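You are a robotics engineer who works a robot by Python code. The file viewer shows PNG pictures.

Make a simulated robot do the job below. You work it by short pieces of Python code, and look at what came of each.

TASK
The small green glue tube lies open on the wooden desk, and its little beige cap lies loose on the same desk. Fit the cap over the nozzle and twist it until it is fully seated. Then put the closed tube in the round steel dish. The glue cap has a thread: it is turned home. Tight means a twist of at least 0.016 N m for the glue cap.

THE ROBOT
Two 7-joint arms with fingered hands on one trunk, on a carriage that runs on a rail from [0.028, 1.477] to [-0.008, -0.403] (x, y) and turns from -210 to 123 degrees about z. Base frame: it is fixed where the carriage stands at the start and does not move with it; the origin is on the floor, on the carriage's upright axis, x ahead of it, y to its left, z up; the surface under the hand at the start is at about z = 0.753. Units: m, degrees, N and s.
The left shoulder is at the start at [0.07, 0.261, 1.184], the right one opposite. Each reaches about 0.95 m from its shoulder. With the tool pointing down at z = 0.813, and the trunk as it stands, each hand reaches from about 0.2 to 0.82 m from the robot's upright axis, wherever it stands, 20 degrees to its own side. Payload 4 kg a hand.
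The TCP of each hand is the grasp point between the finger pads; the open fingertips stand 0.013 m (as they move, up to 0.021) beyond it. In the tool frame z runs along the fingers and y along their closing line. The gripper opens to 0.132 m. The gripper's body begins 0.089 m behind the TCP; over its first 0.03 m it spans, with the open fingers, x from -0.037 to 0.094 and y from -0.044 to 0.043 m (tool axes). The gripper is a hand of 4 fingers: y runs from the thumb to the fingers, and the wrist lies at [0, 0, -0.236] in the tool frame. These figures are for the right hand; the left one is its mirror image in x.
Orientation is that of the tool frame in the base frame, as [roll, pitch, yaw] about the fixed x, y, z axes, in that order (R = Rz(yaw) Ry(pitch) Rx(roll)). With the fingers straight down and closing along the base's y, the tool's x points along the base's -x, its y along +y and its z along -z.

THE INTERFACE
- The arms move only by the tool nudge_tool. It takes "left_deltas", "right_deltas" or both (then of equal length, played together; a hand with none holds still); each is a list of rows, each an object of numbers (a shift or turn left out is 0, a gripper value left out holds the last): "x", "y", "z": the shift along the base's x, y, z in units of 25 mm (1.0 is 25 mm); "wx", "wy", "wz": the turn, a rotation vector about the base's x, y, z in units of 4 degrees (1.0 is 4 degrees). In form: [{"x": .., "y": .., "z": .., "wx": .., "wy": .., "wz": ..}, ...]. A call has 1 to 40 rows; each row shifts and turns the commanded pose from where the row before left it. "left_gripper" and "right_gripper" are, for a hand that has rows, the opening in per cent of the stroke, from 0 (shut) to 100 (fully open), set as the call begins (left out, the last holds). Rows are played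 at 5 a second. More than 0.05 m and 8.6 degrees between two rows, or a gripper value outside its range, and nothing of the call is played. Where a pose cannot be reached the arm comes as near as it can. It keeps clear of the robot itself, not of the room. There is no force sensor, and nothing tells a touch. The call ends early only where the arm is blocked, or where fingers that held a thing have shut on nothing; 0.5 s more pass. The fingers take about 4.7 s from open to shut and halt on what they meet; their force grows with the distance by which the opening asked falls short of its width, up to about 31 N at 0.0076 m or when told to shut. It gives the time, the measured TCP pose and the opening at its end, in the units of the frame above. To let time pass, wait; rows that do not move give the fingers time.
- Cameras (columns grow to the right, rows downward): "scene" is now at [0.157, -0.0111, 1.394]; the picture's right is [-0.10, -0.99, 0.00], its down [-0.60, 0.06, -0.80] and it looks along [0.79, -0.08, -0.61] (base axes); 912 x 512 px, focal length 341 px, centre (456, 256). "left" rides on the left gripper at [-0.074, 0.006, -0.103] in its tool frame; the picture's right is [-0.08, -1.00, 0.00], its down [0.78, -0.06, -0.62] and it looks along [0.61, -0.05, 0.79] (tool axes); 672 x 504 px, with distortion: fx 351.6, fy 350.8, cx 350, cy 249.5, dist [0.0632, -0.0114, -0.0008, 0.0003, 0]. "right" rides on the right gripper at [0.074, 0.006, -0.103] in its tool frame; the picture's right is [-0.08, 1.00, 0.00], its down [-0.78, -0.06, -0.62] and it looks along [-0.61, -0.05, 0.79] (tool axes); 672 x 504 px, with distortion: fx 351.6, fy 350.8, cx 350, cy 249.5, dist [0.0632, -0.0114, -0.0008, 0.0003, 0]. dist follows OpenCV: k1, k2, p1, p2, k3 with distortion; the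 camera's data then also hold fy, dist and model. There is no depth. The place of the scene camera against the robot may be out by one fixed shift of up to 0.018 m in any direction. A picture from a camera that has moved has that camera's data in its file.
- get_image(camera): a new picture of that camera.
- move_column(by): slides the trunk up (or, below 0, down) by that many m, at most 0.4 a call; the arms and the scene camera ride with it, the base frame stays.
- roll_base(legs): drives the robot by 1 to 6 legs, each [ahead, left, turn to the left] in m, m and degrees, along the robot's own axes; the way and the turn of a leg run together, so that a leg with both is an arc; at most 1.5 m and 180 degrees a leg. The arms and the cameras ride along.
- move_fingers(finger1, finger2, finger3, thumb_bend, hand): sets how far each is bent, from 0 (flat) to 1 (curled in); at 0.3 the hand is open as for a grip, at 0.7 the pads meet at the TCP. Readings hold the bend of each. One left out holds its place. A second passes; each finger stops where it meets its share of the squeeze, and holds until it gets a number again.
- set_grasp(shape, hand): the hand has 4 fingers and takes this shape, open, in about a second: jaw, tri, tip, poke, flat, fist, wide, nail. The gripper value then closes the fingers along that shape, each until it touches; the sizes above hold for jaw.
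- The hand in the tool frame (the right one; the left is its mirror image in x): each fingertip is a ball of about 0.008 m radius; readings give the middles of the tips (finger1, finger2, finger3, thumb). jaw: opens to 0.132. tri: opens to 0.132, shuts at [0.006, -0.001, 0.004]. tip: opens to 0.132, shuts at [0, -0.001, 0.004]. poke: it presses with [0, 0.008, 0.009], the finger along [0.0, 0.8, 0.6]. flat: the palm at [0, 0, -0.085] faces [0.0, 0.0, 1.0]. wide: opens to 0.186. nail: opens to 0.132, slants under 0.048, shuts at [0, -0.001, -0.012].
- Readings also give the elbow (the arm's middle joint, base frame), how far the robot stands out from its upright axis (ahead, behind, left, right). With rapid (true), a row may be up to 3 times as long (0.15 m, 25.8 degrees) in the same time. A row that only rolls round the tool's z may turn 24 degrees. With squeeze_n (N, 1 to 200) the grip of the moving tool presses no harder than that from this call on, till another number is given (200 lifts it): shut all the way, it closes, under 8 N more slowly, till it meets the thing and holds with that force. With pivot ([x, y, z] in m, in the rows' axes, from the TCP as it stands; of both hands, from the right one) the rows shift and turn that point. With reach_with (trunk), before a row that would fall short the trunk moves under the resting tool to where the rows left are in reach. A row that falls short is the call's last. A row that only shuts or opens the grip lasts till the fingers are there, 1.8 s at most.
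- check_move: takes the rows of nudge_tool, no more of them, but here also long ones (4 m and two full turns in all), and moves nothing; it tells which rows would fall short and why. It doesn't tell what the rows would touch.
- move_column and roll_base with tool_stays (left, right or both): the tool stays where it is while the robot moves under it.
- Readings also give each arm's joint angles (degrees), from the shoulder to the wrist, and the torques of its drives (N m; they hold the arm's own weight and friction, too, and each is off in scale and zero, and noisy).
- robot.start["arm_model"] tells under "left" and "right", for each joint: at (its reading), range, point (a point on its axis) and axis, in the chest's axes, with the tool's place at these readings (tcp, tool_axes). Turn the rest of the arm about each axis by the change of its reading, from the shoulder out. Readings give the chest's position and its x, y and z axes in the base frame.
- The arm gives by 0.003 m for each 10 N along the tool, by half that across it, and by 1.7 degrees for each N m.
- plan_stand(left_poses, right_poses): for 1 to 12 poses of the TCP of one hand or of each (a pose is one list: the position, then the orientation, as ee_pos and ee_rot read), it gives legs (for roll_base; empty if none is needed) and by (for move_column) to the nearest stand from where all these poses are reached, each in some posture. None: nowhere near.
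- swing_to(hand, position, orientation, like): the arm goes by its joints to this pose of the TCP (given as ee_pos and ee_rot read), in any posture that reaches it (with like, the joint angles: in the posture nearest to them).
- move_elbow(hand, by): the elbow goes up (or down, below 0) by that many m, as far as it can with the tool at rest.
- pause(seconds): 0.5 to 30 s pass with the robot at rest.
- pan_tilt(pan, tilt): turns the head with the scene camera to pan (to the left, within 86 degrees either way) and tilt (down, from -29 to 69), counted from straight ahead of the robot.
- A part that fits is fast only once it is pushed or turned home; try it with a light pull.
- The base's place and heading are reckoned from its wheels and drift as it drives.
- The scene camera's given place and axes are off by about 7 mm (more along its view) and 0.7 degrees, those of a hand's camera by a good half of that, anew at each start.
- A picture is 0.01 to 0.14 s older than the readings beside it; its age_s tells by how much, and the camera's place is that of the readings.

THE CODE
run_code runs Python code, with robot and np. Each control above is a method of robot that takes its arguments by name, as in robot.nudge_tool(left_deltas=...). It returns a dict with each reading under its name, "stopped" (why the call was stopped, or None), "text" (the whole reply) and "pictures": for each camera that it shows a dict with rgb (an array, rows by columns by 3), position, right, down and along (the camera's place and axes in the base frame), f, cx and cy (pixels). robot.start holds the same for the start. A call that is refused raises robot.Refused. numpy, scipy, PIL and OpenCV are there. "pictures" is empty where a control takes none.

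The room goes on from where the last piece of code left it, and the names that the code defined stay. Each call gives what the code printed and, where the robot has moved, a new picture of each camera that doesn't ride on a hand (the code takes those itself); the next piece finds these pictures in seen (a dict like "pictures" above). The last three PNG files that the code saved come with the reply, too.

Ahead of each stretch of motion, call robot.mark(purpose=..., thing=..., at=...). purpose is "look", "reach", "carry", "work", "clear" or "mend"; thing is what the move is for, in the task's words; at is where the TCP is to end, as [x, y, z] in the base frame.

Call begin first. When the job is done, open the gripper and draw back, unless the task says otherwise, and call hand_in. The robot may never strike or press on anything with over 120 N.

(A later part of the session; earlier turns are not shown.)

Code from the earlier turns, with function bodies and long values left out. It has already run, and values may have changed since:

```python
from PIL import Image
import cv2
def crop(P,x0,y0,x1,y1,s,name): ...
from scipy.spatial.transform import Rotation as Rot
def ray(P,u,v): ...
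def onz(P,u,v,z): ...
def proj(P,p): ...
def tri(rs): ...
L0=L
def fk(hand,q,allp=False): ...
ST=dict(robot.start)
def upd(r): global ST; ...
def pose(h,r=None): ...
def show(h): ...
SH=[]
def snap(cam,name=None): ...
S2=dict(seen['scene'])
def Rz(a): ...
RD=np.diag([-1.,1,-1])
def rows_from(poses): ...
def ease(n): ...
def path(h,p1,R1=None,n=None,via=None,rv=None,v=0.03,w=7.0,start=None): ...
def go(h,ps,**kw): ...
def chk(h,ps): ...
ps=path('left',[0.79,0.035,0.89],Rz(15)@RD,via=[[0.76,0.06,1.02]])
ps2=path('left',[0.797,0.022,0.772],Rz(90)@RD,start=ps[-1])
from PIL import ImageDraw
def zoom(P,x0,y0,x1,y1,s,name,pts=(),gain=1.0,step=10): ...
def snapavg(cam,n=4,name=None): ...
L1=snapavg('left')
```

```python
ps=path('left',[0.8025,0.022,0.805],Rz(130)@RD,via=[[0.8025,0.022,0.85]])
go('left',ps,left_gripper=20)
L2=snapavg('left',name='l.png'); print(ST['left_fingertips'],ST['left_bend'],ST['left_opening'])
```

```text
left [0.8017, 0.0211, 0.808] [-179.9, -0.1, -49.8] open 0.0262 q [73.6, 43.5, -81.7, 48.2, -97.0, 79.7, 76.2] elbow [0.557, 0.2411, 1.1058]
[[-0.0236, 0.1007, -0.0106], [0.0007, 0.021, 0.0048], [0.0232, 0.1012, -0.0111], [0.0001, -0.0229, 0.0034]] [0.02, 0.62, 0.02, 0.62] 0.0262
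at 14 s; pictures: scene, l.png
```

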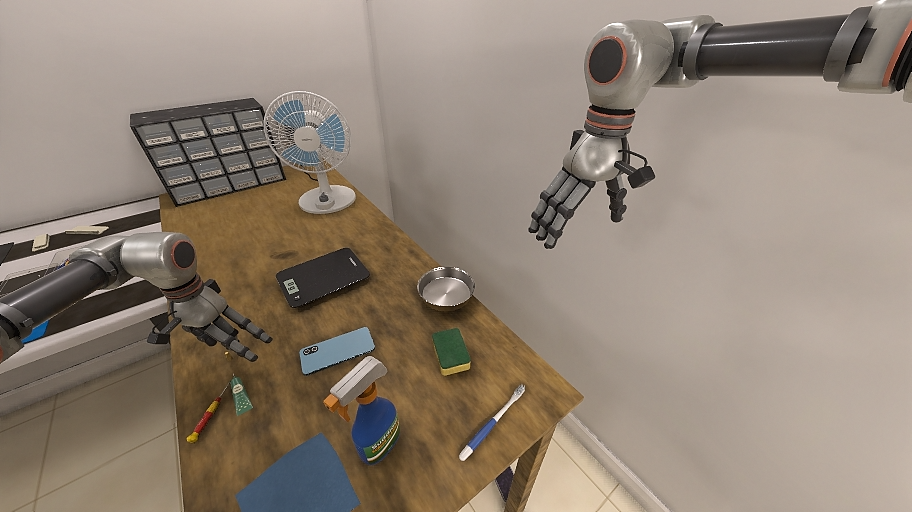

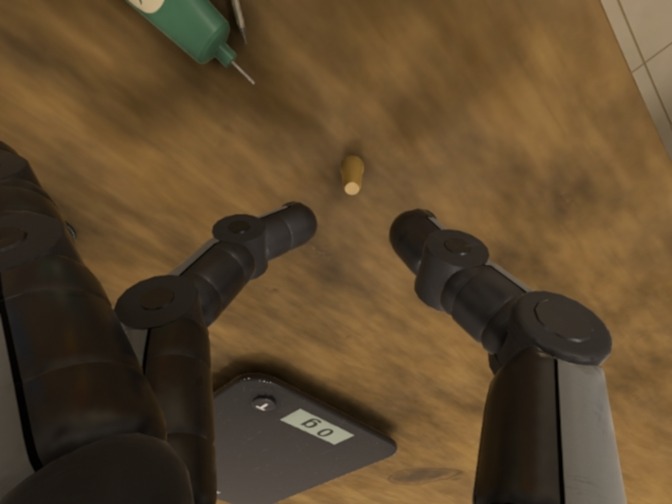

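```python
def tipsw(P,h):
    p,A=pose(h,P['st']); return [p+A@np.array(t) for t in P['st'][h+'_fingertips']]
def ballpts(P,c,r,n=40):
    d=c-P['position']; D=np.linalg.norm(d); d/=D; a=np.cross(d,P['down']); a/=np.linalg.norm(a); b=np.cross(d,a)
    rr=r*np.sqrt(1-(r/D)**2); cc=c-d*r*r/D
    return [tuple(proj(P,cc+rr*(np.cos(t)*a+np.sin(t)*b))) for t in np.linspace(0,2*np.pi,n,endpoint=False)]
T=tipsw(L2,'left')
zoom(L2,250,140,460,280,6,'a.png',gain=1.8,pts=ballpts(L2,T[1],.008)+ballpts(L2,T[3],.0095))
zoom(L2,328,148,378,202,18,'b.png',gain=1.4,step=5)
zoom(L2,170,0,270,95,10,'c.png',gain=1.4,step=5)
```

```text
at 14 s; pictures: a.png, b.png, c.png
```

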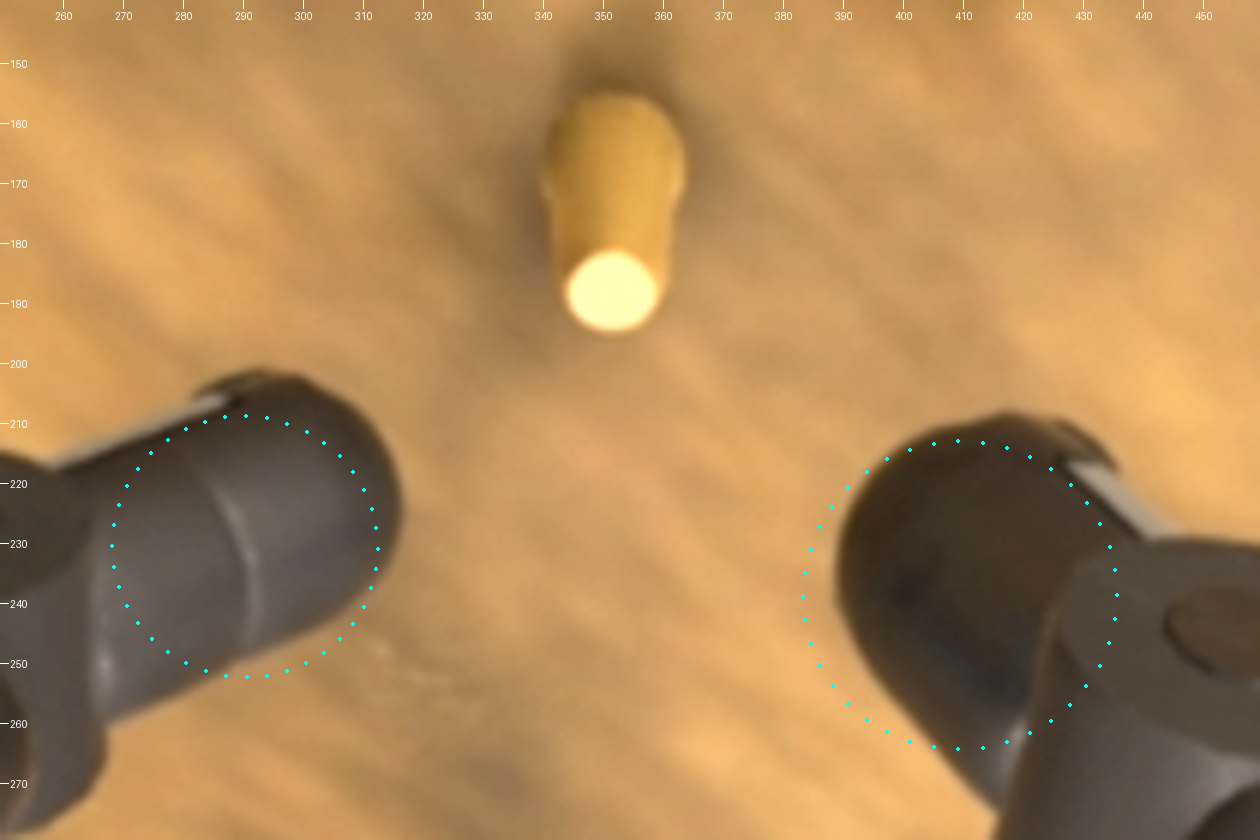

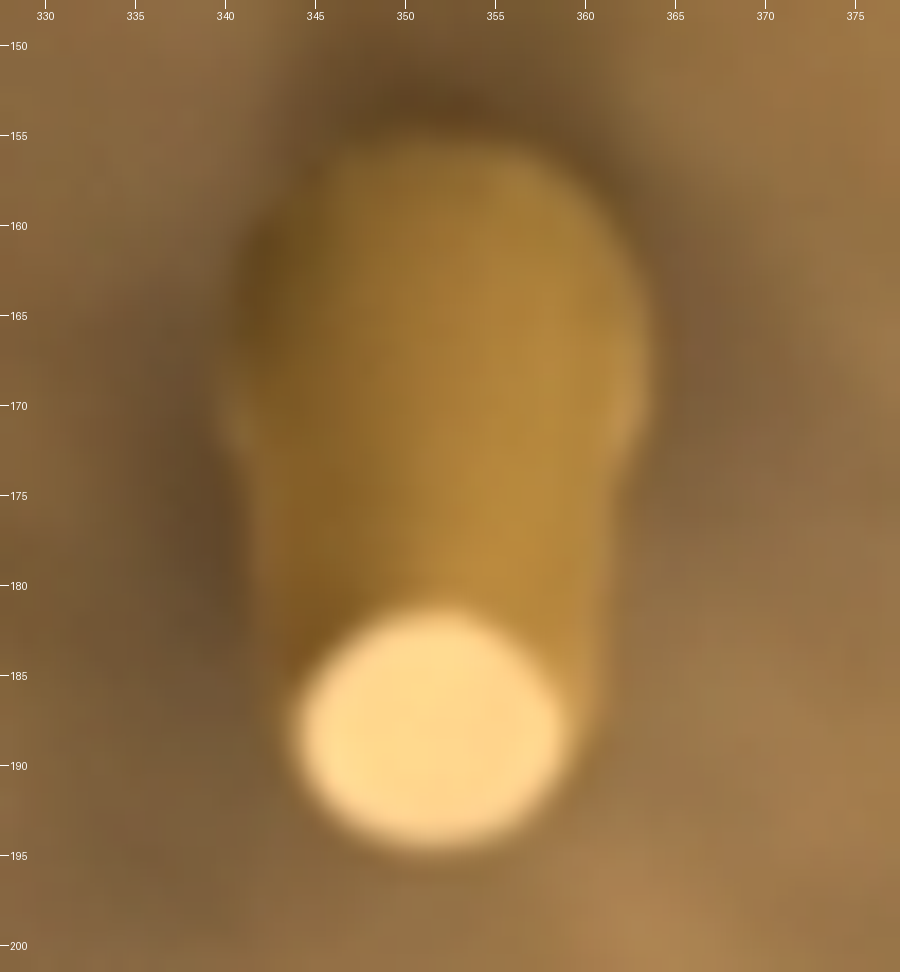

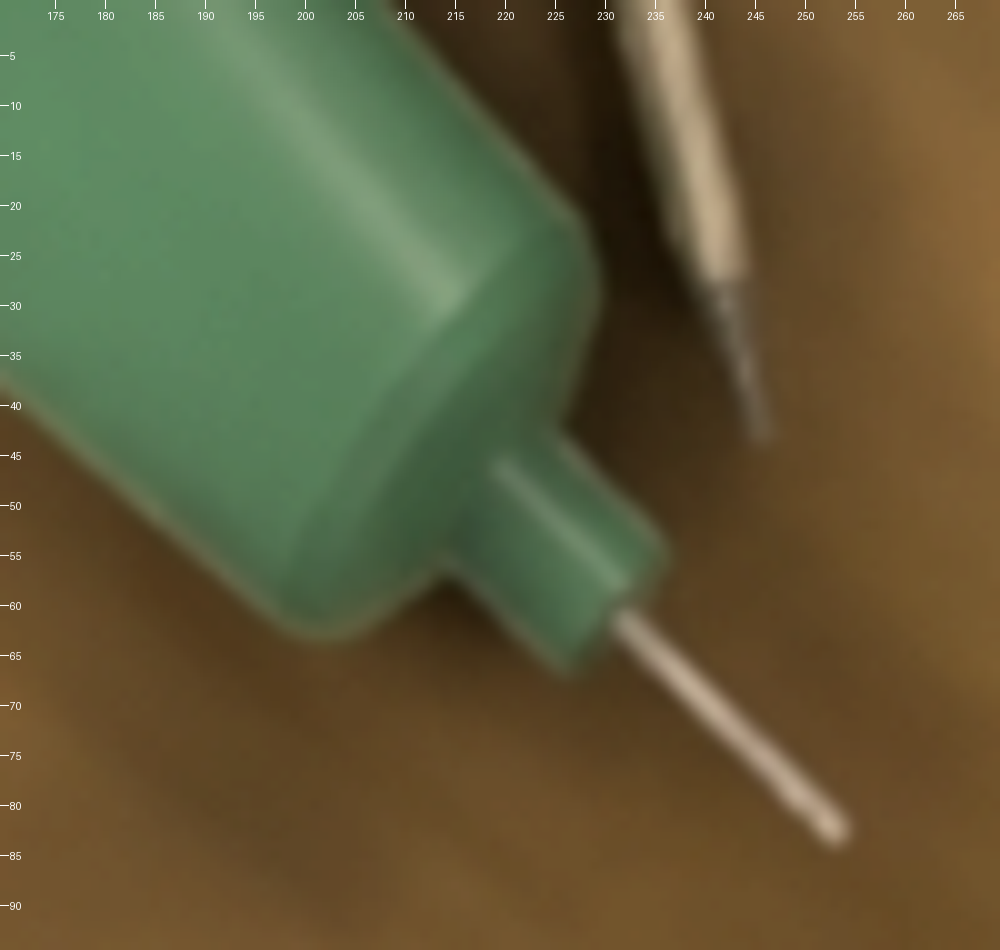

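```python
from scipy.optimize import least_squares
def projN(P,X):
    q=np.atleast_2d(X)-P['position']; z=q@P['along']; x=q@P['right']/z; y=q@P['down']/z
    if 'dist' in P:
        k1,k2,p1,p2,k3=P['dist']; r2=x*x+y*y; k=1+k1*r2+k2*r2*r2
        x,y=x*k+2*p1*x*y+p2*(r2+2*x*x),y*k+p1*(r2+2*y*y)+2*p2*x*y
    return np.c_[P['cx']+P['f']*x,P['cy']+P.get('fy',P['f'])*y]
def ortho(P,z,x0,x1,y0,y1,res=0.0006):
    xs=np.arange(x0,x1,res); ys=np.arange(y0,y1,res); X,Y=np.meshgrid(xs,ys)
    W=np.c_[X.ravel(),Y.ravel(),np.full(X.size,z)]
    uv=projN(P,W); q=W-P['position']; bad=(q@P['along'])/np.linalg.norm(q,axis=1)<0.55; uv[bad]=-10
    return cv2.remap(P['rgb'],uv[:,0].reshape(X.shape).astype(np.float32),uv[:,1].reshape(X.shape).astype(np.float32),cv2.INTER_CUBIC),xs,ys
def matches(Pa,Pb,z,box,res=0.0006,hw=20,sr=18,thr=0.8):
    A,xs,ys=ortho(Pa,z,*box,res); B,_,_=ortho(Pb,z,*box,res)
    def wood(I): I=I.astype(float)+1; return (I[...,0]>65)&(I[...,0]/I[...,2]>1.7)&(I[...,0]/I[...,1]>1.15)&(I[...,0]/I[...,1]<1.7)&(I[...,0]<175)
    def hp(I): g=np.log(I.astype(np.float32).sum(2)+10); return cv2.GaussianBlur(g,(0,0),1.2)-cv2.GaussianBlur(g,(0,0),6)
    ma=cv2.erode(wood(A).astype(np.uint8),np.ones((15,15))); mb=cv2.erode(wood(B).astype(np.uint8),np.ones((15,15))); a=hp(A); b=hp(B); out=[]
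    m=hw+sr
    for i in range(m,len(ys)-m,18):
        for j in range(m,len(xs)-m,18):
            if ma[i-hw:i+hw+1,j-hw:j+hw+1].mean()<0.995 or mb[i-hw:i+hw+1,j-hw:j+hw+1].mean()<0.995: continue
            c=cv2.matchTemplate(b[i-m:i+m+1,j-m:j+m+1],a[i-hw:i+hw+1,j-hw:j+hw+1],cv2.TM_CCOEFF_NORMED)
            k,l=np.unravel_index(c.argmax(),c.shape)
            if c[k,l]<thr or min(k,l)==0 or max(k,l)==2*sr: continue
            dy=k-sr+0.5*(c[k-1,l]-c[k+1,l])/(c[k-1,l]-2*c[k,l]+c[k+1,l]); dx=l-sr+0.5*(c[k,l-1]-c[k,l+1])/(c[k,l-1]-2*c[k,l]+c[k,l+1])
            out.append((projN(Pa,[xs[j],ys[i],z])[0],projN(Pb,[xs[j]+dx*res,ys[i]+dy*res,z])[0],dx*res,dy*res))
    return out,A,B
M12,A,B=matches(L1,L2,.753,(0.68,0.90,-0.2,0.14))
print(len(M12),np.mean([m[2:] for m in M12],axis=0),np.std([m[2:] for m in M12],axis=0))
Image.fromarray(np.hstack([A,B])).save('a.png')
for Pp in (L0,L1,L2):
    p,A_=pose('left',Pp['st']); print(A_.T@(Pp['position']-p),A_.T@Pp['along'],A_.T@Pp['right'])
def corr(P,c):
    # c: camera shift (camera axes, m) and turn (rad)
    Q=dict(P); C=np.c_[P['right'],P['down'],P['along']]; Q['position']=P['position']+C@c[:3]
    C=C@Rot.from_rotvec(c[3:6]).as_matrix(); Q['right'],Q['down'],Q['along']=C.T; return Q
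T1=tipsw(L1,'left')
i1=zoom(L1,105,180,185,250,8,None,gain=1.8,pts=ballpts(L1,T1[1],.008)); i2=zoom(L1,520,205,600,275,8,None,gain=1.8,pts=ballpts(L1,T1[3],.009))
Image.fromarray(np.hstack([np.array(i1),np.array(i2)])).save('b.png')
```

```text
91 [-0.0017  0.003 ] [0.0003 0.0005]
[-0.0734  0.0052 -0.1025] [ 0.6142 -0.0467  0.7878] [-0.077  -0.997   0.0009]
[-0.0739  0.0059 -0.1013] [ 0.6147 -0.0467  0.7874] [-0.0767 -0.997   0.0009]
[-0.0754  0.0052 -0.1017] [ 0.6148 -0.0498  0.7871] [-0.0768 -0.997  -0.0032]
at 14 s; pictures: a.png, b.png
```

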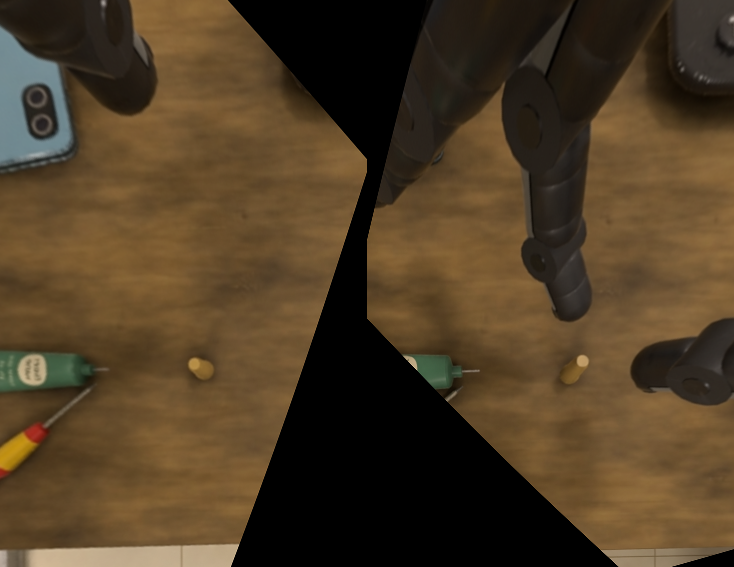

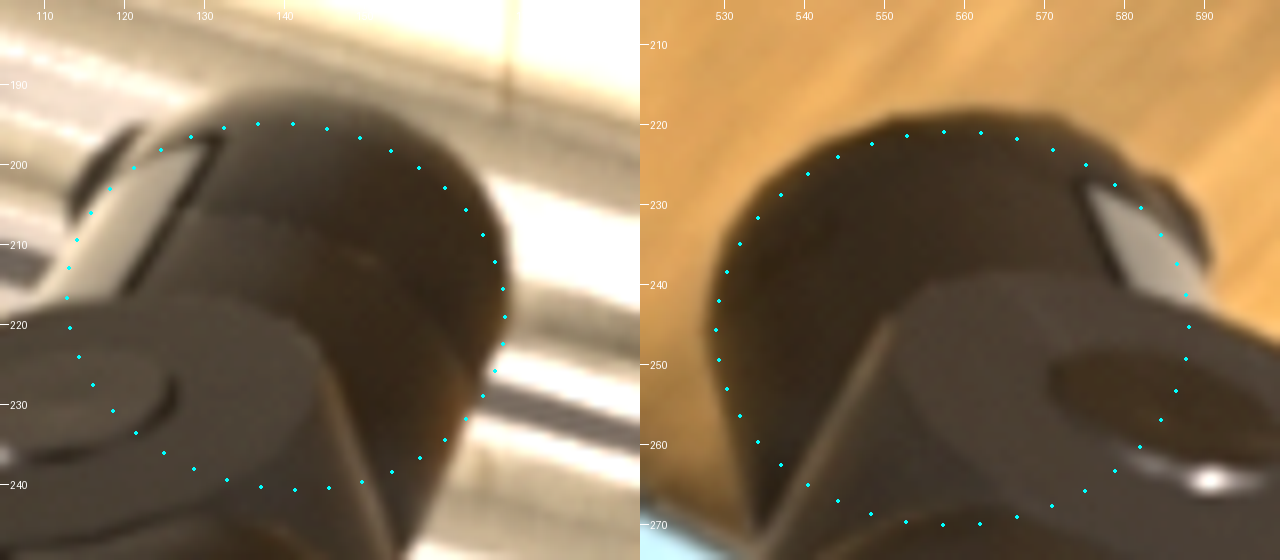

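```python
def mount(h):
    s=1 if h=='right' else -1
    t=np.array([0.074*s,0.0057,-0.1025]); al=np.array([-0.6148*s,-0.0476,0.7873]); al/=np.linalg.norm(al)
    ri=np.array([-0.0772,0.997*s,0]); ri-=al*(ri@al); ri/=np.linalg.norm(ri)
    return t,np.c_[ri,np.cross(al,ri),al]
def tcpc(P):
    t,Cm=mount(P['cam']); C=np.c_[P['right'],P['down'],P['along']]; A=Rot.from_matrix(C@Cm.T).as_matrix(); return P['position']-A@t,A
def fkw(h,st):
    p,A=fk(h,st[h+'_joint angles']); Cx=np.array(st['chest axes']).T; return np.array(st['chest position'])+Cx@p,Cx@A
def eul(A): return Rot.from_matrix(A).as_euler('xyz',degrees=True)
for Pp in (L0,L1,L2):
    p,A=tcpc(Pp); print(p,eul(A),Pp['st']['left_ee_pos'],Pp['st']['left_ee_rot'],fkw('left',Pp['st'])[0])
tipobs=[(L1,[0,0.074,0.005],(140.3,215.0)),(L1,[0,-0.0757,0.0032],(558.3,243.5)),(L2,[0,0.0211,0.0048],(294.2,224.3)),(L2,[0,-0.0229,0.0032],(415.3,235.0))]
ptobs=[((379.4,119.7),(351.6,188.1)),((349,184.7),(253.8,83.0)),((334.5,190),(246,43.5))]
def res(x):
    c=x[:6]; z=x[6]; A=corr(L1,c); B=corr(L2,c); A['position']=A['position']+x[7:10]; r=[]
    for m in M12: r+=list((onz(A,*m[0],z)-onz(B,*m[1],z))[:2]/0.0004)
    for Pp,t,uv in tipobs:
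        p,Rm=tcpc(Pp); r+=list((proj(corr(Pp,c),p+Rm@t)-uv)/1.0)
    for a,b in ptobs: r.append(tri([ray(A,*a),ray(B,*b)])[1][0]/0.0003)
    return np.r_[r,c[:3]/0.003,c[3:]/0.005,x[7:10]/0.0005]
sol=least_squares(res,np.r_[np.zeros(6),.753,0,0,0],x_scale=1e-3,loss='soft_l1'); print(sol.x*1000,sol.cost); print(np.sqrt(np.diag(np.linalg.inv(sol.jac.T@sol.jac)))*1000); print(sol.fun[-20:])
CL=sol.x[:6]; ZD=sol.x[6]; A=corr(L1,CL); A['position']=A['position']+sol.x[7:10]; B=corr(L2,CL)
for a,b in ptobs: print(tri([ray(A,*a),ray(B,*b)]))
print('foot',onz(A,378,108,ZD),onz(B,351.8,165.3,ZD))
```

```text
[0.6347 0.1791 1.0772] [179.9449   0.0409 179.9882] [0.6352, 0.1795, 1.0773] [180.0, 0.0, -180.0] [0.6351 0.1794 1.0782]
[0.792  0.0363 0.8862] [ 179.6499    0.0052 -164.9256] [0.7921, 0.036, 0.8874] [179.7, 0.0, -164.9] [0.7913 0.0356 0.8873]
[0.8014 0.0226 0.8073] [-179.7184   -0.1022  -49.8225] [0.8017, 0.0211, 0.808] [-179.9, -0.1, -49.8] [0.8011 0.0218 0.8079]
[  0.1979  -0.8056   1.8066  -6.2651  -7.1447  -1.7914 753.6692  -0.0732
   0.3909   0.0999] 15.210767984178082
[0.4414 0.2293 0.5758 0.6372 2.8964 3.2033 0.7561 0.4552 0.4147 0.4023]
[ 0.8142 -1.1568  1.6835  0.3454 -0.3964  0.2583 -0.5601 -0.0922  0.0491
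  0.301   0.6243  0.066  -0.2685  0.6022 -1.253  -1.4289 -0.3583 -0.1464
  0.7819  0.1999]
(array([0.8004, 0.0235, 0.7747]), [np.float64(1.4719935352701755e-05), np.float64(1.4719935352629172e-05)])
(array([0.7476, 0.0242, 0.7617]), [np.float64(9.029450629981621e-05), np.float64(9.029450629981014e-05)])
(array([0.7382, 0.0321, 0.7583]), [np.float64(0.00018730162382284962), np.float64(0.0001873016238228903)])
foot [0.8008 0.0234 0.7537] [0.8002 0.0239 0.7537]
at 14 s; pictures: none, as the robot has not moved
```

```python
ps=path('left',[0.8004,0.0236,0.7705],Rz(130.2)@RD,n=5,start=tcpc(L2))
go('left',ps,left_gripper=14)
L3=snapavg('left'); p,A=tcpc(L3); print(p,eul(A),ST['left_fingertips'])
Q=corr(L3,CL)
zoom(L3,290,185,420,275,10,'a.png',gain=1.6,pts=[tuple(proj(Q,p+A@[0,0,z])) for z in (-0.0042,0.004,0.0168)])
```

```text
left [0.8007, 0.0234, 0.7817] [-180.0, -0.4, -49.8] open 0.0192 q [71.1, 42.3, -81.5, 45.5, -96.8, 76.9, 74.6] elbow [0.5535, 0.2342, 1.0925]
[0.7991 0.0218 0.7811] [179.9389  -0.3065 -49.8261] [[-0.0238, 0.1019, -0.0116], [0.0001, 0.0074, -0.0011], [0.0227, 0.1012, -0.0121], [-0.0002, -0.0183, 0.0036]]
at 16 s; pictures: scene, a.png
```

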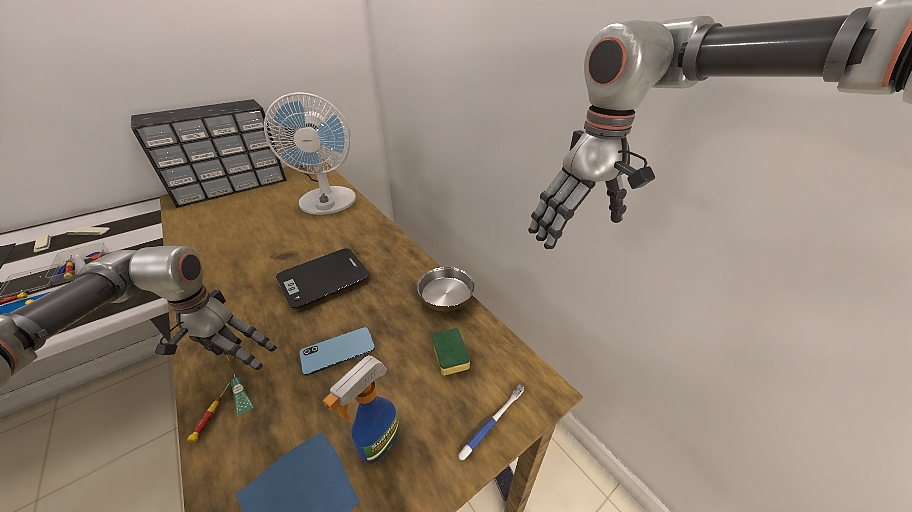

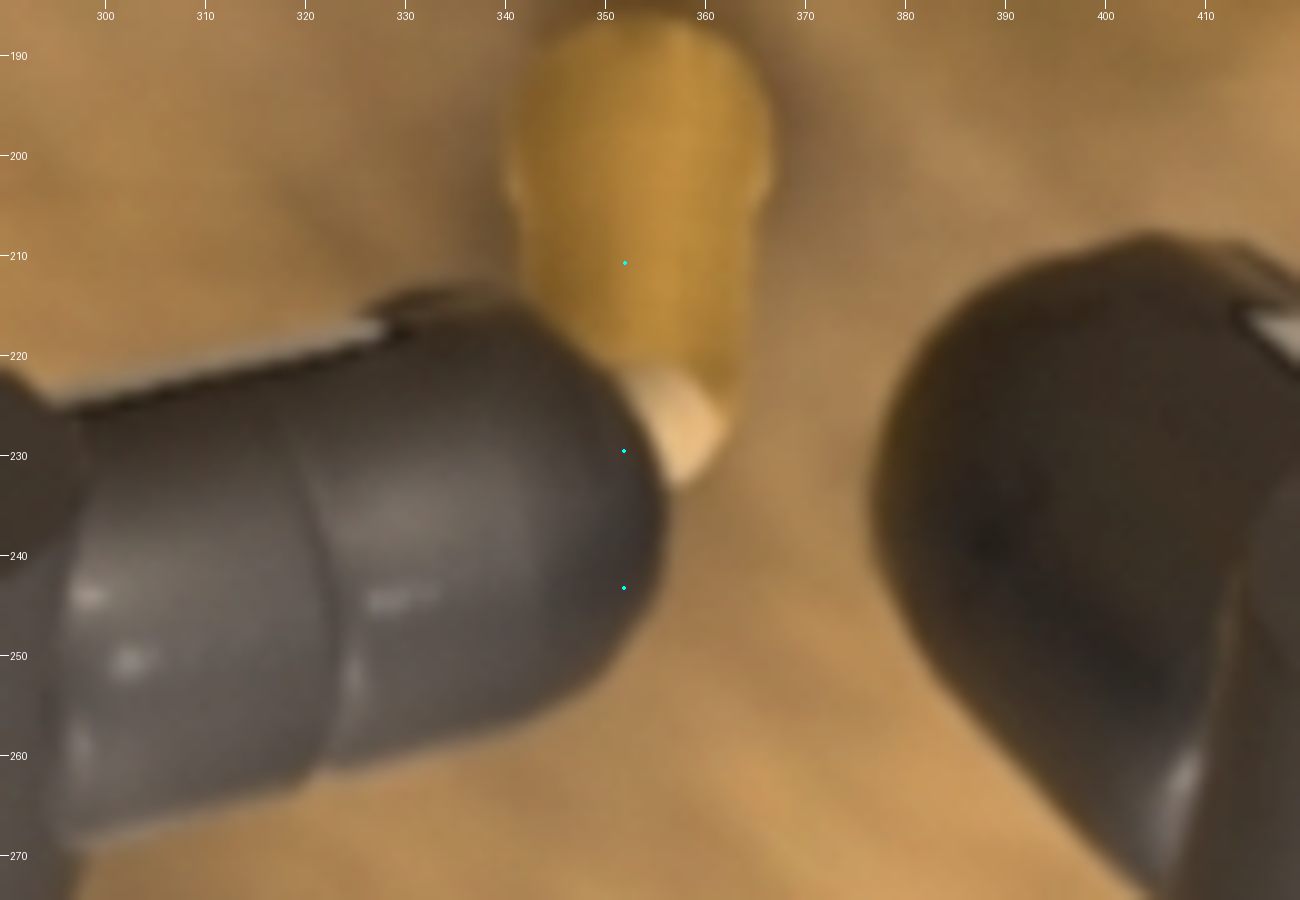

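```python
print(ST['text'])
for Pp in (L1,L2,L3): print({k:Pp['st'][k] for k in ('t','left_joint torques','left_bend','left_opening','chest position','trunk travel left (down, up)','left_fingertips')},fkw('left',Pp['st'])[0])
Image.fromarray(L3['rgb']).resize((1344,1008)).save('l.png')
S3=snapavg('scene'); zoom(S3,140,280,300,420,7,'a.png',gain=1.3)
```

```text
taken
{'t': 9.5, 'left_joint torques': [22.95, 2.8, 7.43, 1.03, 0.66, -0.03, 0.1], 'left_bend': [0.02, 0.3, 0.02, 0.3], 'left_opening': 0.132, 'chest position': [-0.0005, 0.0004, 1.1845], 'trunk travel left (down, up)': [-0.662, 0.278], 'left_fingertips': [[-0.0232, 0.1024, -0.0119], [0.0004, 0.0737, 0.0046], [0.0226, 0.1023, -0.0118], [-0.0001, -0.0759, 0.0031]]} [0.7913 0.0356 0.8873]
{'t': 14.1, 'left_joint torques': [22.85, 4.55, 6.6, 0.72, 0.88, 0.09, -0.04], 'left_bend': [0.02, 0.62, 0.02, 0.62], 'left_opening': 0.0262, 'chest position': [-0.0007, 0.0007, 1.1845], 'trunk travel left (down, up)': [-0.662, 0.278], 'left_fingertips': [[-0.0236, 0.1007, -0.0106], [0.0007, 0.021, 0.0048], [0.0232, 0.1012, -0.0111], [0.0001, -0.0229, 0.0034]]} [0.8011 0.0218 0.8079]
{'t': 15.6, 'left_joint torques': [11.67, 2.17, 1.33, -0.27, -0.34, -0.38, 0.11], 'left_bend': [0.02, 0.72, 0.02, 0.64], 'left_opening': 0.0192, 'chest position': [-0.0028, 0.0008, 1.1848], 'trunk travel left (down, up)': [-0.662, 0.278], 'left_fingertips': [[-0.0238, 0.1019, -0.0116], [0.0001, 0.0074, -0.0011], [0.0227, 0.1012, -0.0121], [-0.0002, -0.0183, 0.0036]]} [0.8006 0.023  0.7823]
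at 16 s; pictures: l.png, a.png
```

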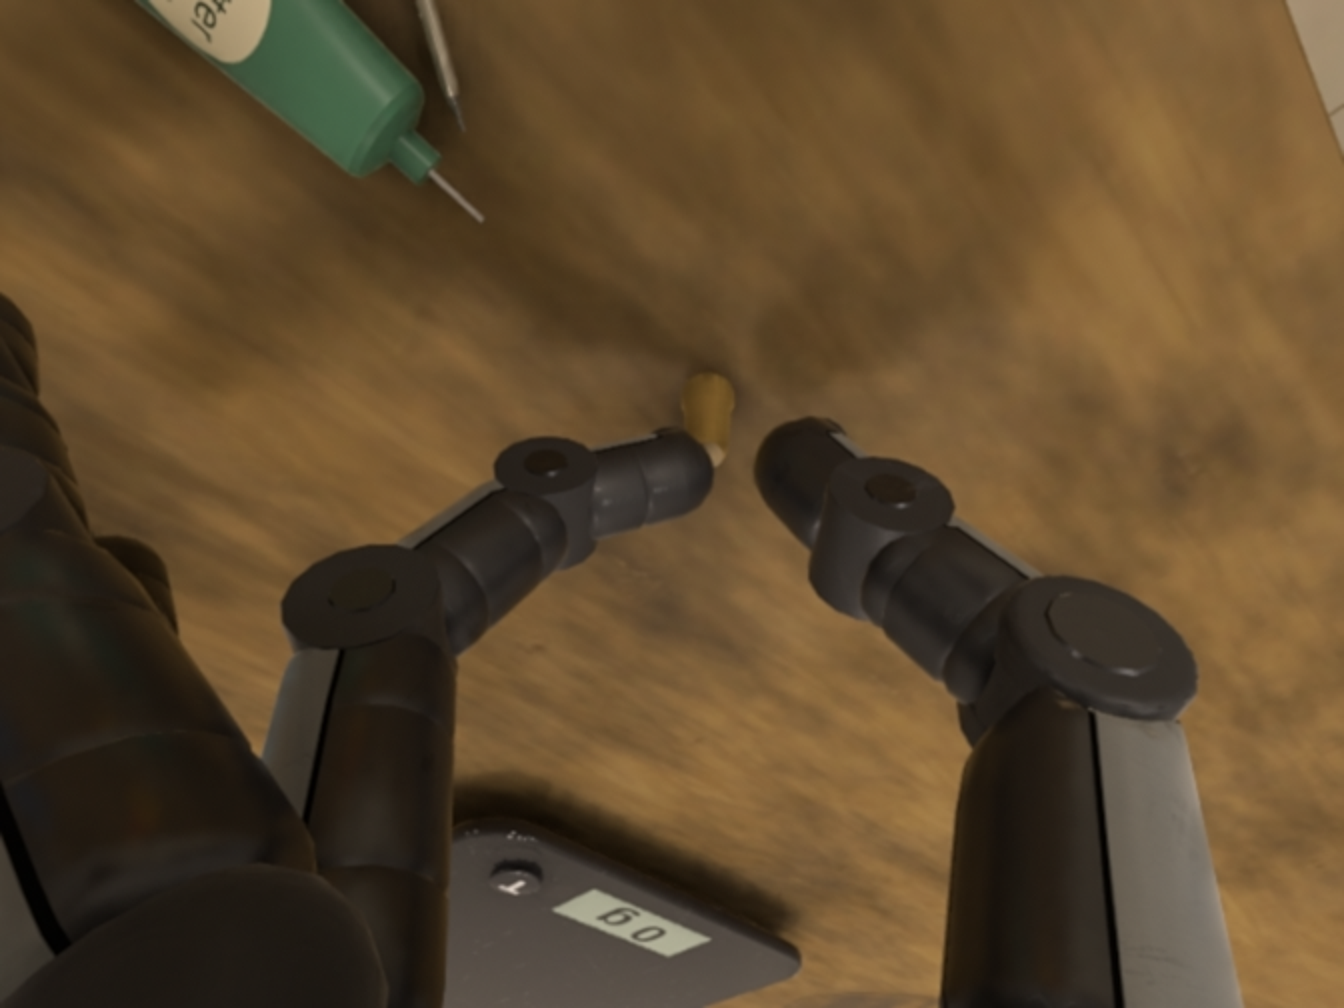

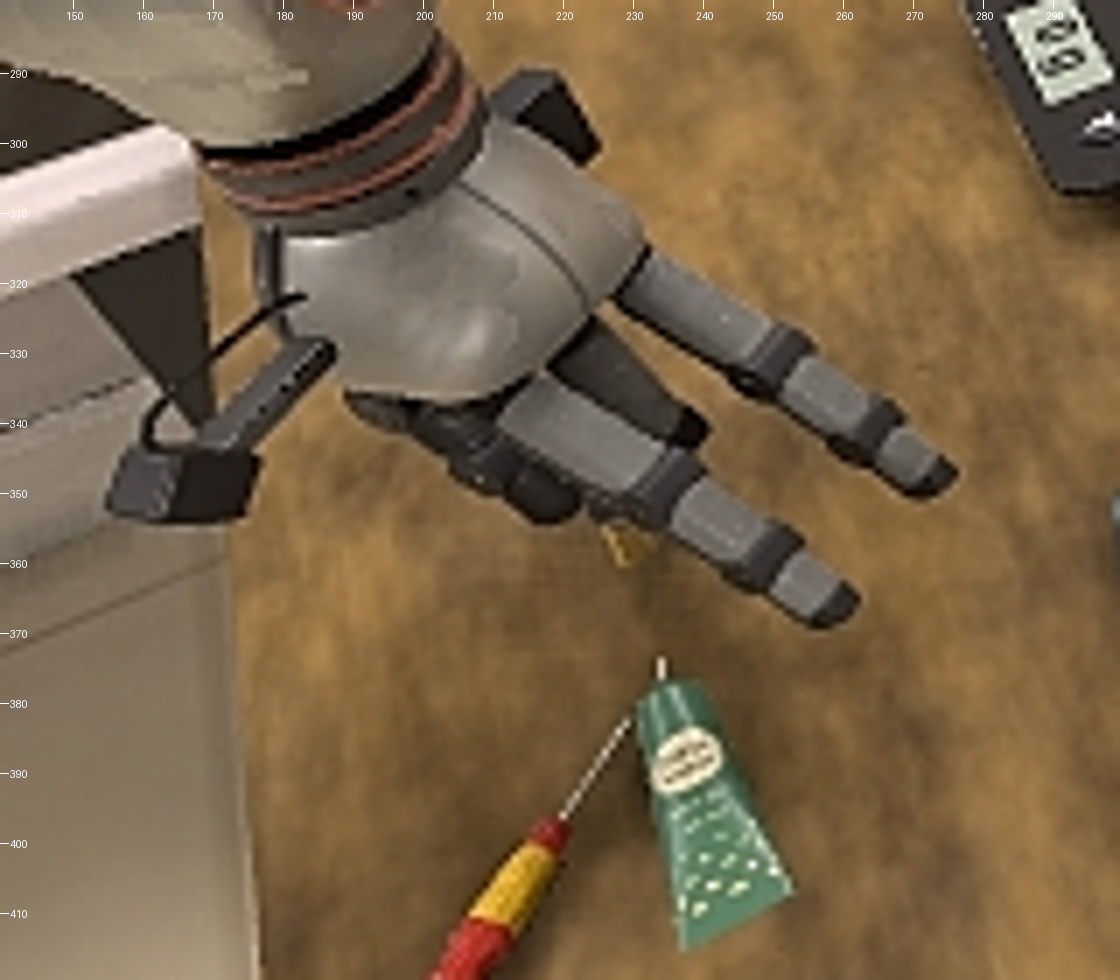

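```python
M23,A_,B_=matches(corr(L2,CL),corr(L3,CL),ZD,(0.72,0.90,-0.08,0.12),res=0.0004)
print(len(M23),np.mean([m[2:] for m in M23],axis=0),np.std([m[2:] for m in M23],axis=0),'foot',onz(corr(L3,CL),353.5,196,ZD))
p,A=tcpc(L3); ty=A[:,1]
p1=p-0.008*ty+[0,0,0.0166]; p2=p1+[0,0,0.004]
ps=[(p+(p1-p)*s,A) for s in np.linspace(0,1,10)]+[((p1+p2)/2,A),(p2,A)]
robot.mark(purpose='mend',thing='glue cap',at=[float(v) for v in p2-[0,0,0.0106]])
go('left',ps)
L4=snapavg('left'); p,A=tcpc(L4); print(p,eul(A),ST['left_fingertips'],ST['left_joint torques'],ST['chest position'])
zoom(L4,240,140,440,280,6,'a.png',gain=1.6)
```

```text
211 [-0.001  -0.0014] [0.0003 0.0004] foot [0.7992 0.0225 0.7537]
left [0.8058, 0.0277, 0.7918] [-180.0, 0.1, -49.9] open 0.018 q [72.2, 42.7, -81.5, 45.2, -96.9, 78.3, 73.9] elbow [0.5565, 0.2345, 1.0999]
[0.8067 0.0286 0.7904] [-179.903     0.1255  -49.9672] [[-0.0238, 0.1019, -0.0116], [0.0002, 0.017, 0.0056], [0.0227, 0.1012, -0.0121], [0.0005, -0.0192, 0.0035]] [23.56, 3.87, 6.39, 0.96, 0.9, 0.16, 0.06] [-0.0001, 0.0004, 1.1841]
at 18 s; pictures: scene, a.png
```

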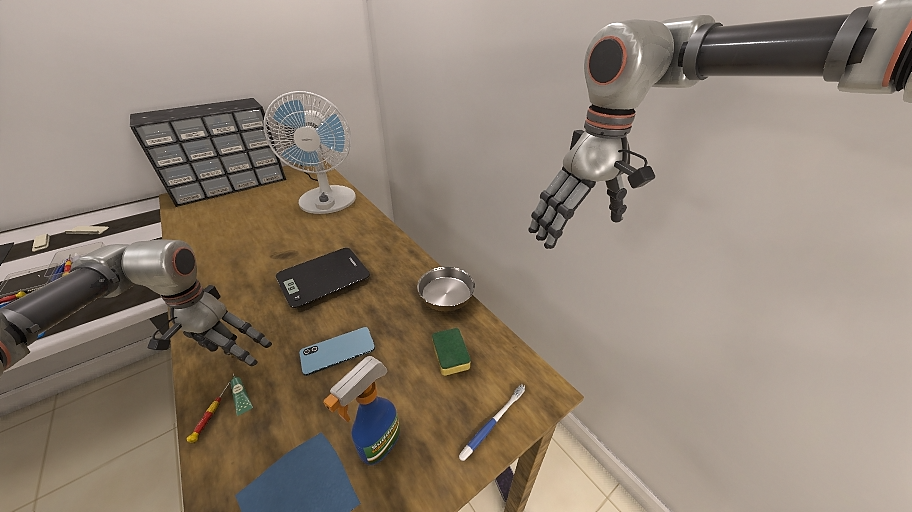

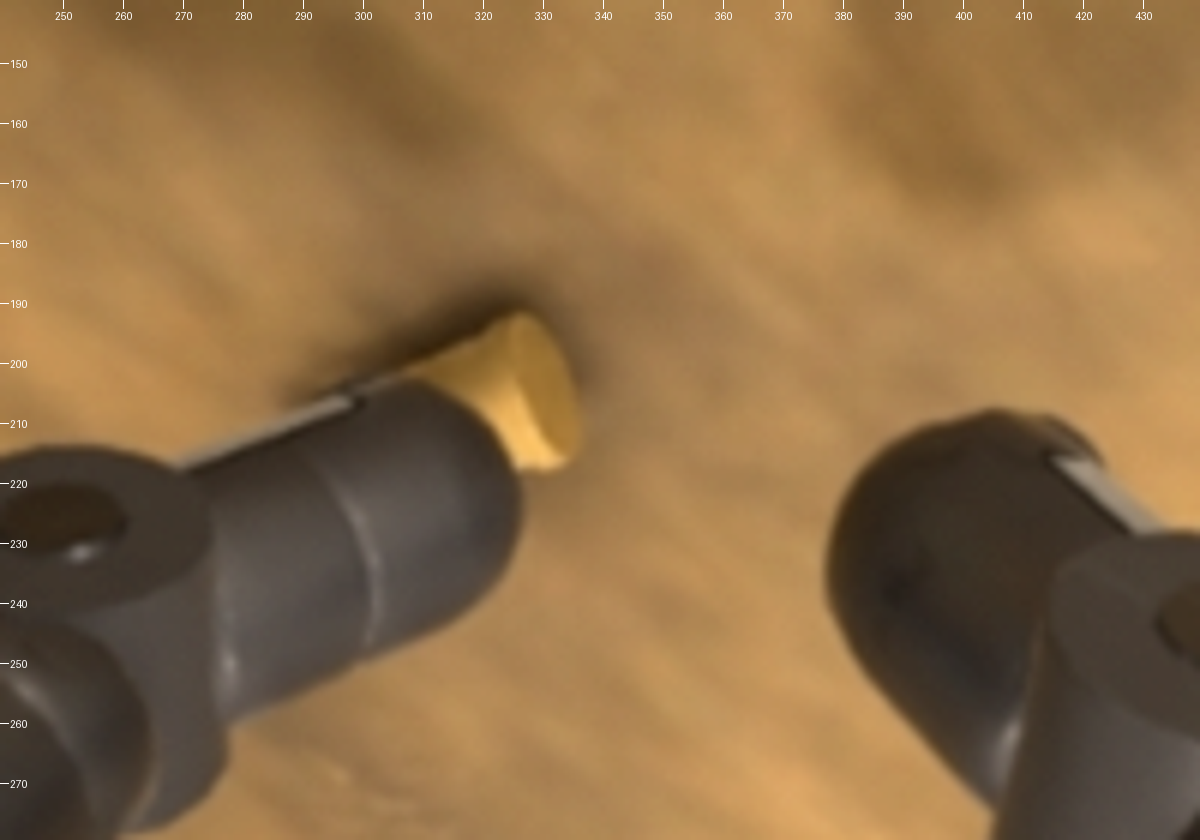

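```python
robot.mark(purpose='mend',thing='glue cap',at=[0.80,0.008,0.757])
r=upd(robot.set_grasp(shape='nail',hand='left'))
L5=snapavg('left',name='l.png'); p,A=tcpc(L5); print(p,eul(A),ST['left_fingertips'],ST['left_bend'],ST['left_opening'])
zoom(L5,270,180,350,240,15,'a.png',gain=1.4,step=5)
```

```text
[0.8065 0.0285 0.7901] [-179.9227    0.1391  -49.9881] [[-0.0238, 0.1019, -0.0116], [-0.0003, 0.0728, 0.0049], [0.0227, 0.1012, -0.0121], [-0.0002, -0.0708, 0.0047]] [0.02, 0.31, 0.02, 0.33] 0.1221
at 19 s; pictures: scene, l.png, a.png
```

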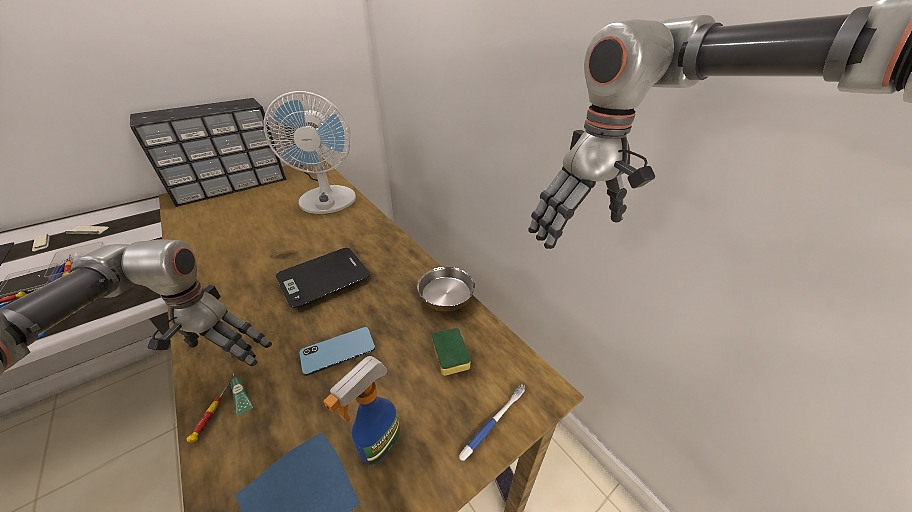

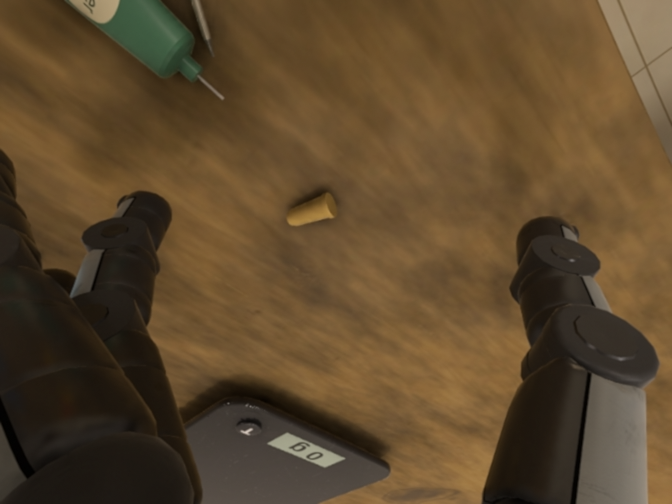

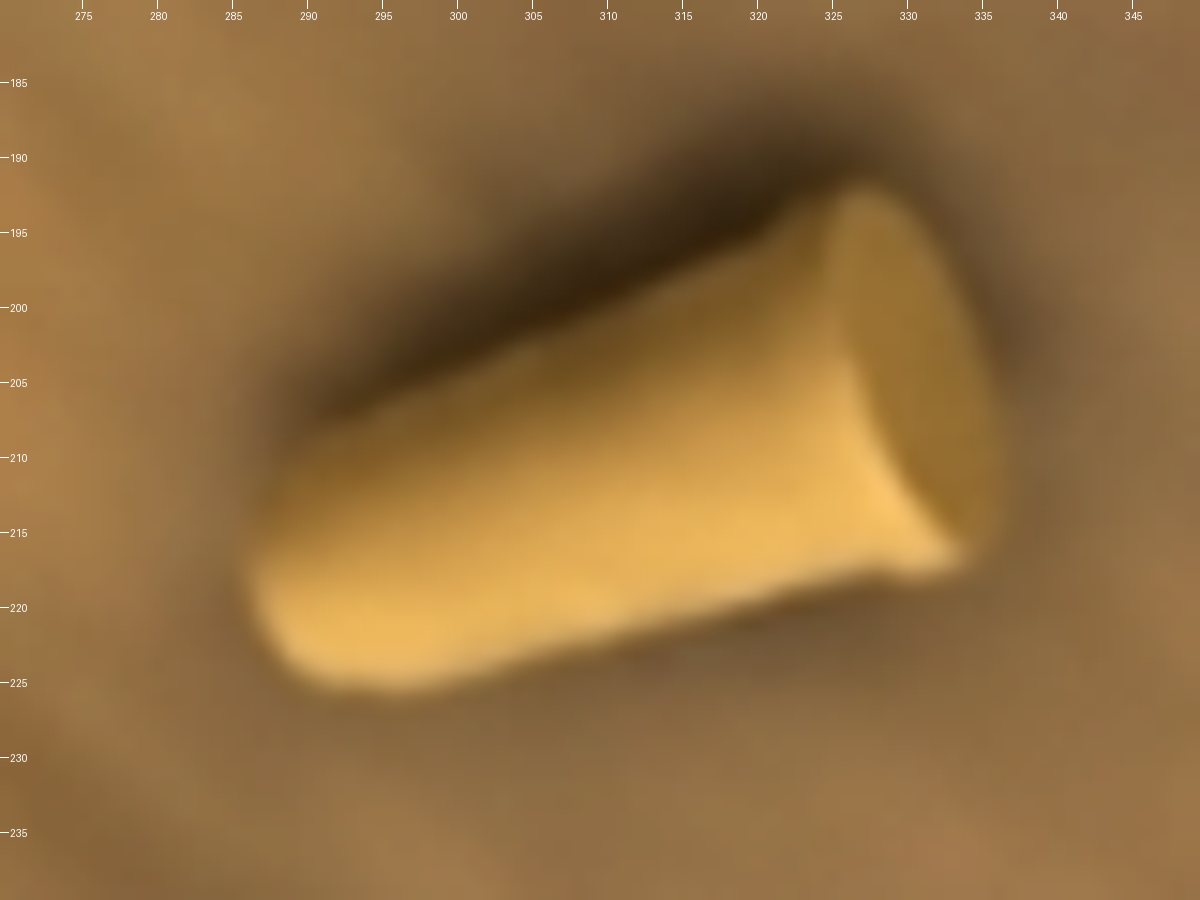

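```python
Q=corr(L5,CL)
mo=onz(Q,330.5,204.6,ZD+0.0057)
for zt in (0.0038,0.0057):
    tp=onz(Q,289.5,217.2,ZD+zt); print(mo,tp,np.linalg.norm(mo-tp),np.degrees(np.arctan2(*(mo-tp)[[1,0]])))
M25,A_,B_=matches(corr(L2,CL),Q,ZD,(0.72,0.90,-0.08,0.12),res=0.0004)
print(len(M25),np.mean([m[2:] for m in M25],axis=0),np.std([m[2:] for m in M25],axis=0))
c=(mo+tp)/2
O,xs,ys=ortho(corr(L1,CL),ZD+0.005,0.62,0.92,-0.1,0.14,0.0003)
im=Image.fromarray(O); d=ImageDraw.Draw(im)
for yaw,col in((59,'red'),(239,'cyan')):
    A=Rz(yaw)@RD
    for t in ([-0.023,0.102,0],[0.023,0.102,0],[-0.023,0.08,0],[0.023,0.08,0],[0,0.02,0],[0,-0.02,0]):
        w=c+A@t; X=(w[0]-xs[0])/0.0003; Y=(w[1]-ys[0])/0.0003; d.ellipse([X-27,Y-27,X+27,Y+27],outline=col)
im.transpose(Image.FLIP_TOP_BOTTOM).save('a.png')
```

```text
[0.8038 0.018  0.7594] [ 0.7957 -0.0007  0.7575] 0.02045703626545521 66.80912774267233
[0.8038 0.018  0.7594] [0.7952 0.0004 0.7594] 0.019551955355043834 63.90530206976466
210 [-0.      0.0001] [0.0004 0.0004]
at 19 s; pictures: a.png
```

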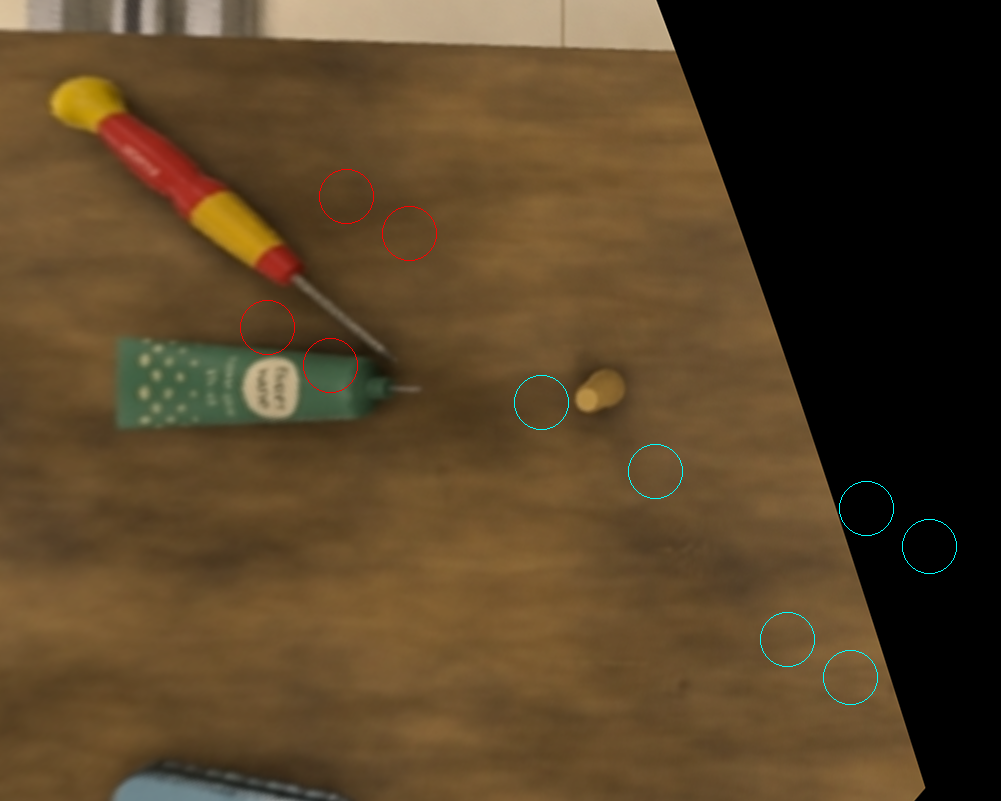

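```python
ps=path('left',[0.7995,0.0085,0.792],Rz(65.5)@RD,n=19,start=tcpc(L5),via=[[0.805,0.024,0.812]])
go('left',ps,left_gripper=17)
L6=snapavg('left',name='l.png'); p,A=tcpc(L6); print(p,eul(A),ST['left_fingertips'],ST['left_bend'],ST['left_opening'])
zoom(L6,250,150,450,300,6,'a.png',gain=1.7)
```

```text
left [0.8009, 0.0074, 0.793] [179.9, 0.1, -114.2] open 0.0216 q [72.9, 41.0, -82.4, 45.4, -96.6, 78.4, 11.3] elbow [0.558, 0.2223, 1.1012]
[0.8014 0.0077 0.7933] [ 179.9827    0.1025 -114.3392] [[-0.0238, 0.1019, -0.0116], [-0.0004, 0.0192, -0.0105], [0.0227, 0.1037, -0.0112], [0.0, -0.0213, -0.0121]] [0.01, 0.69, 0.01, 0.53] 0.0216
at 23 s; pictures: scene, l.png, a.png
```

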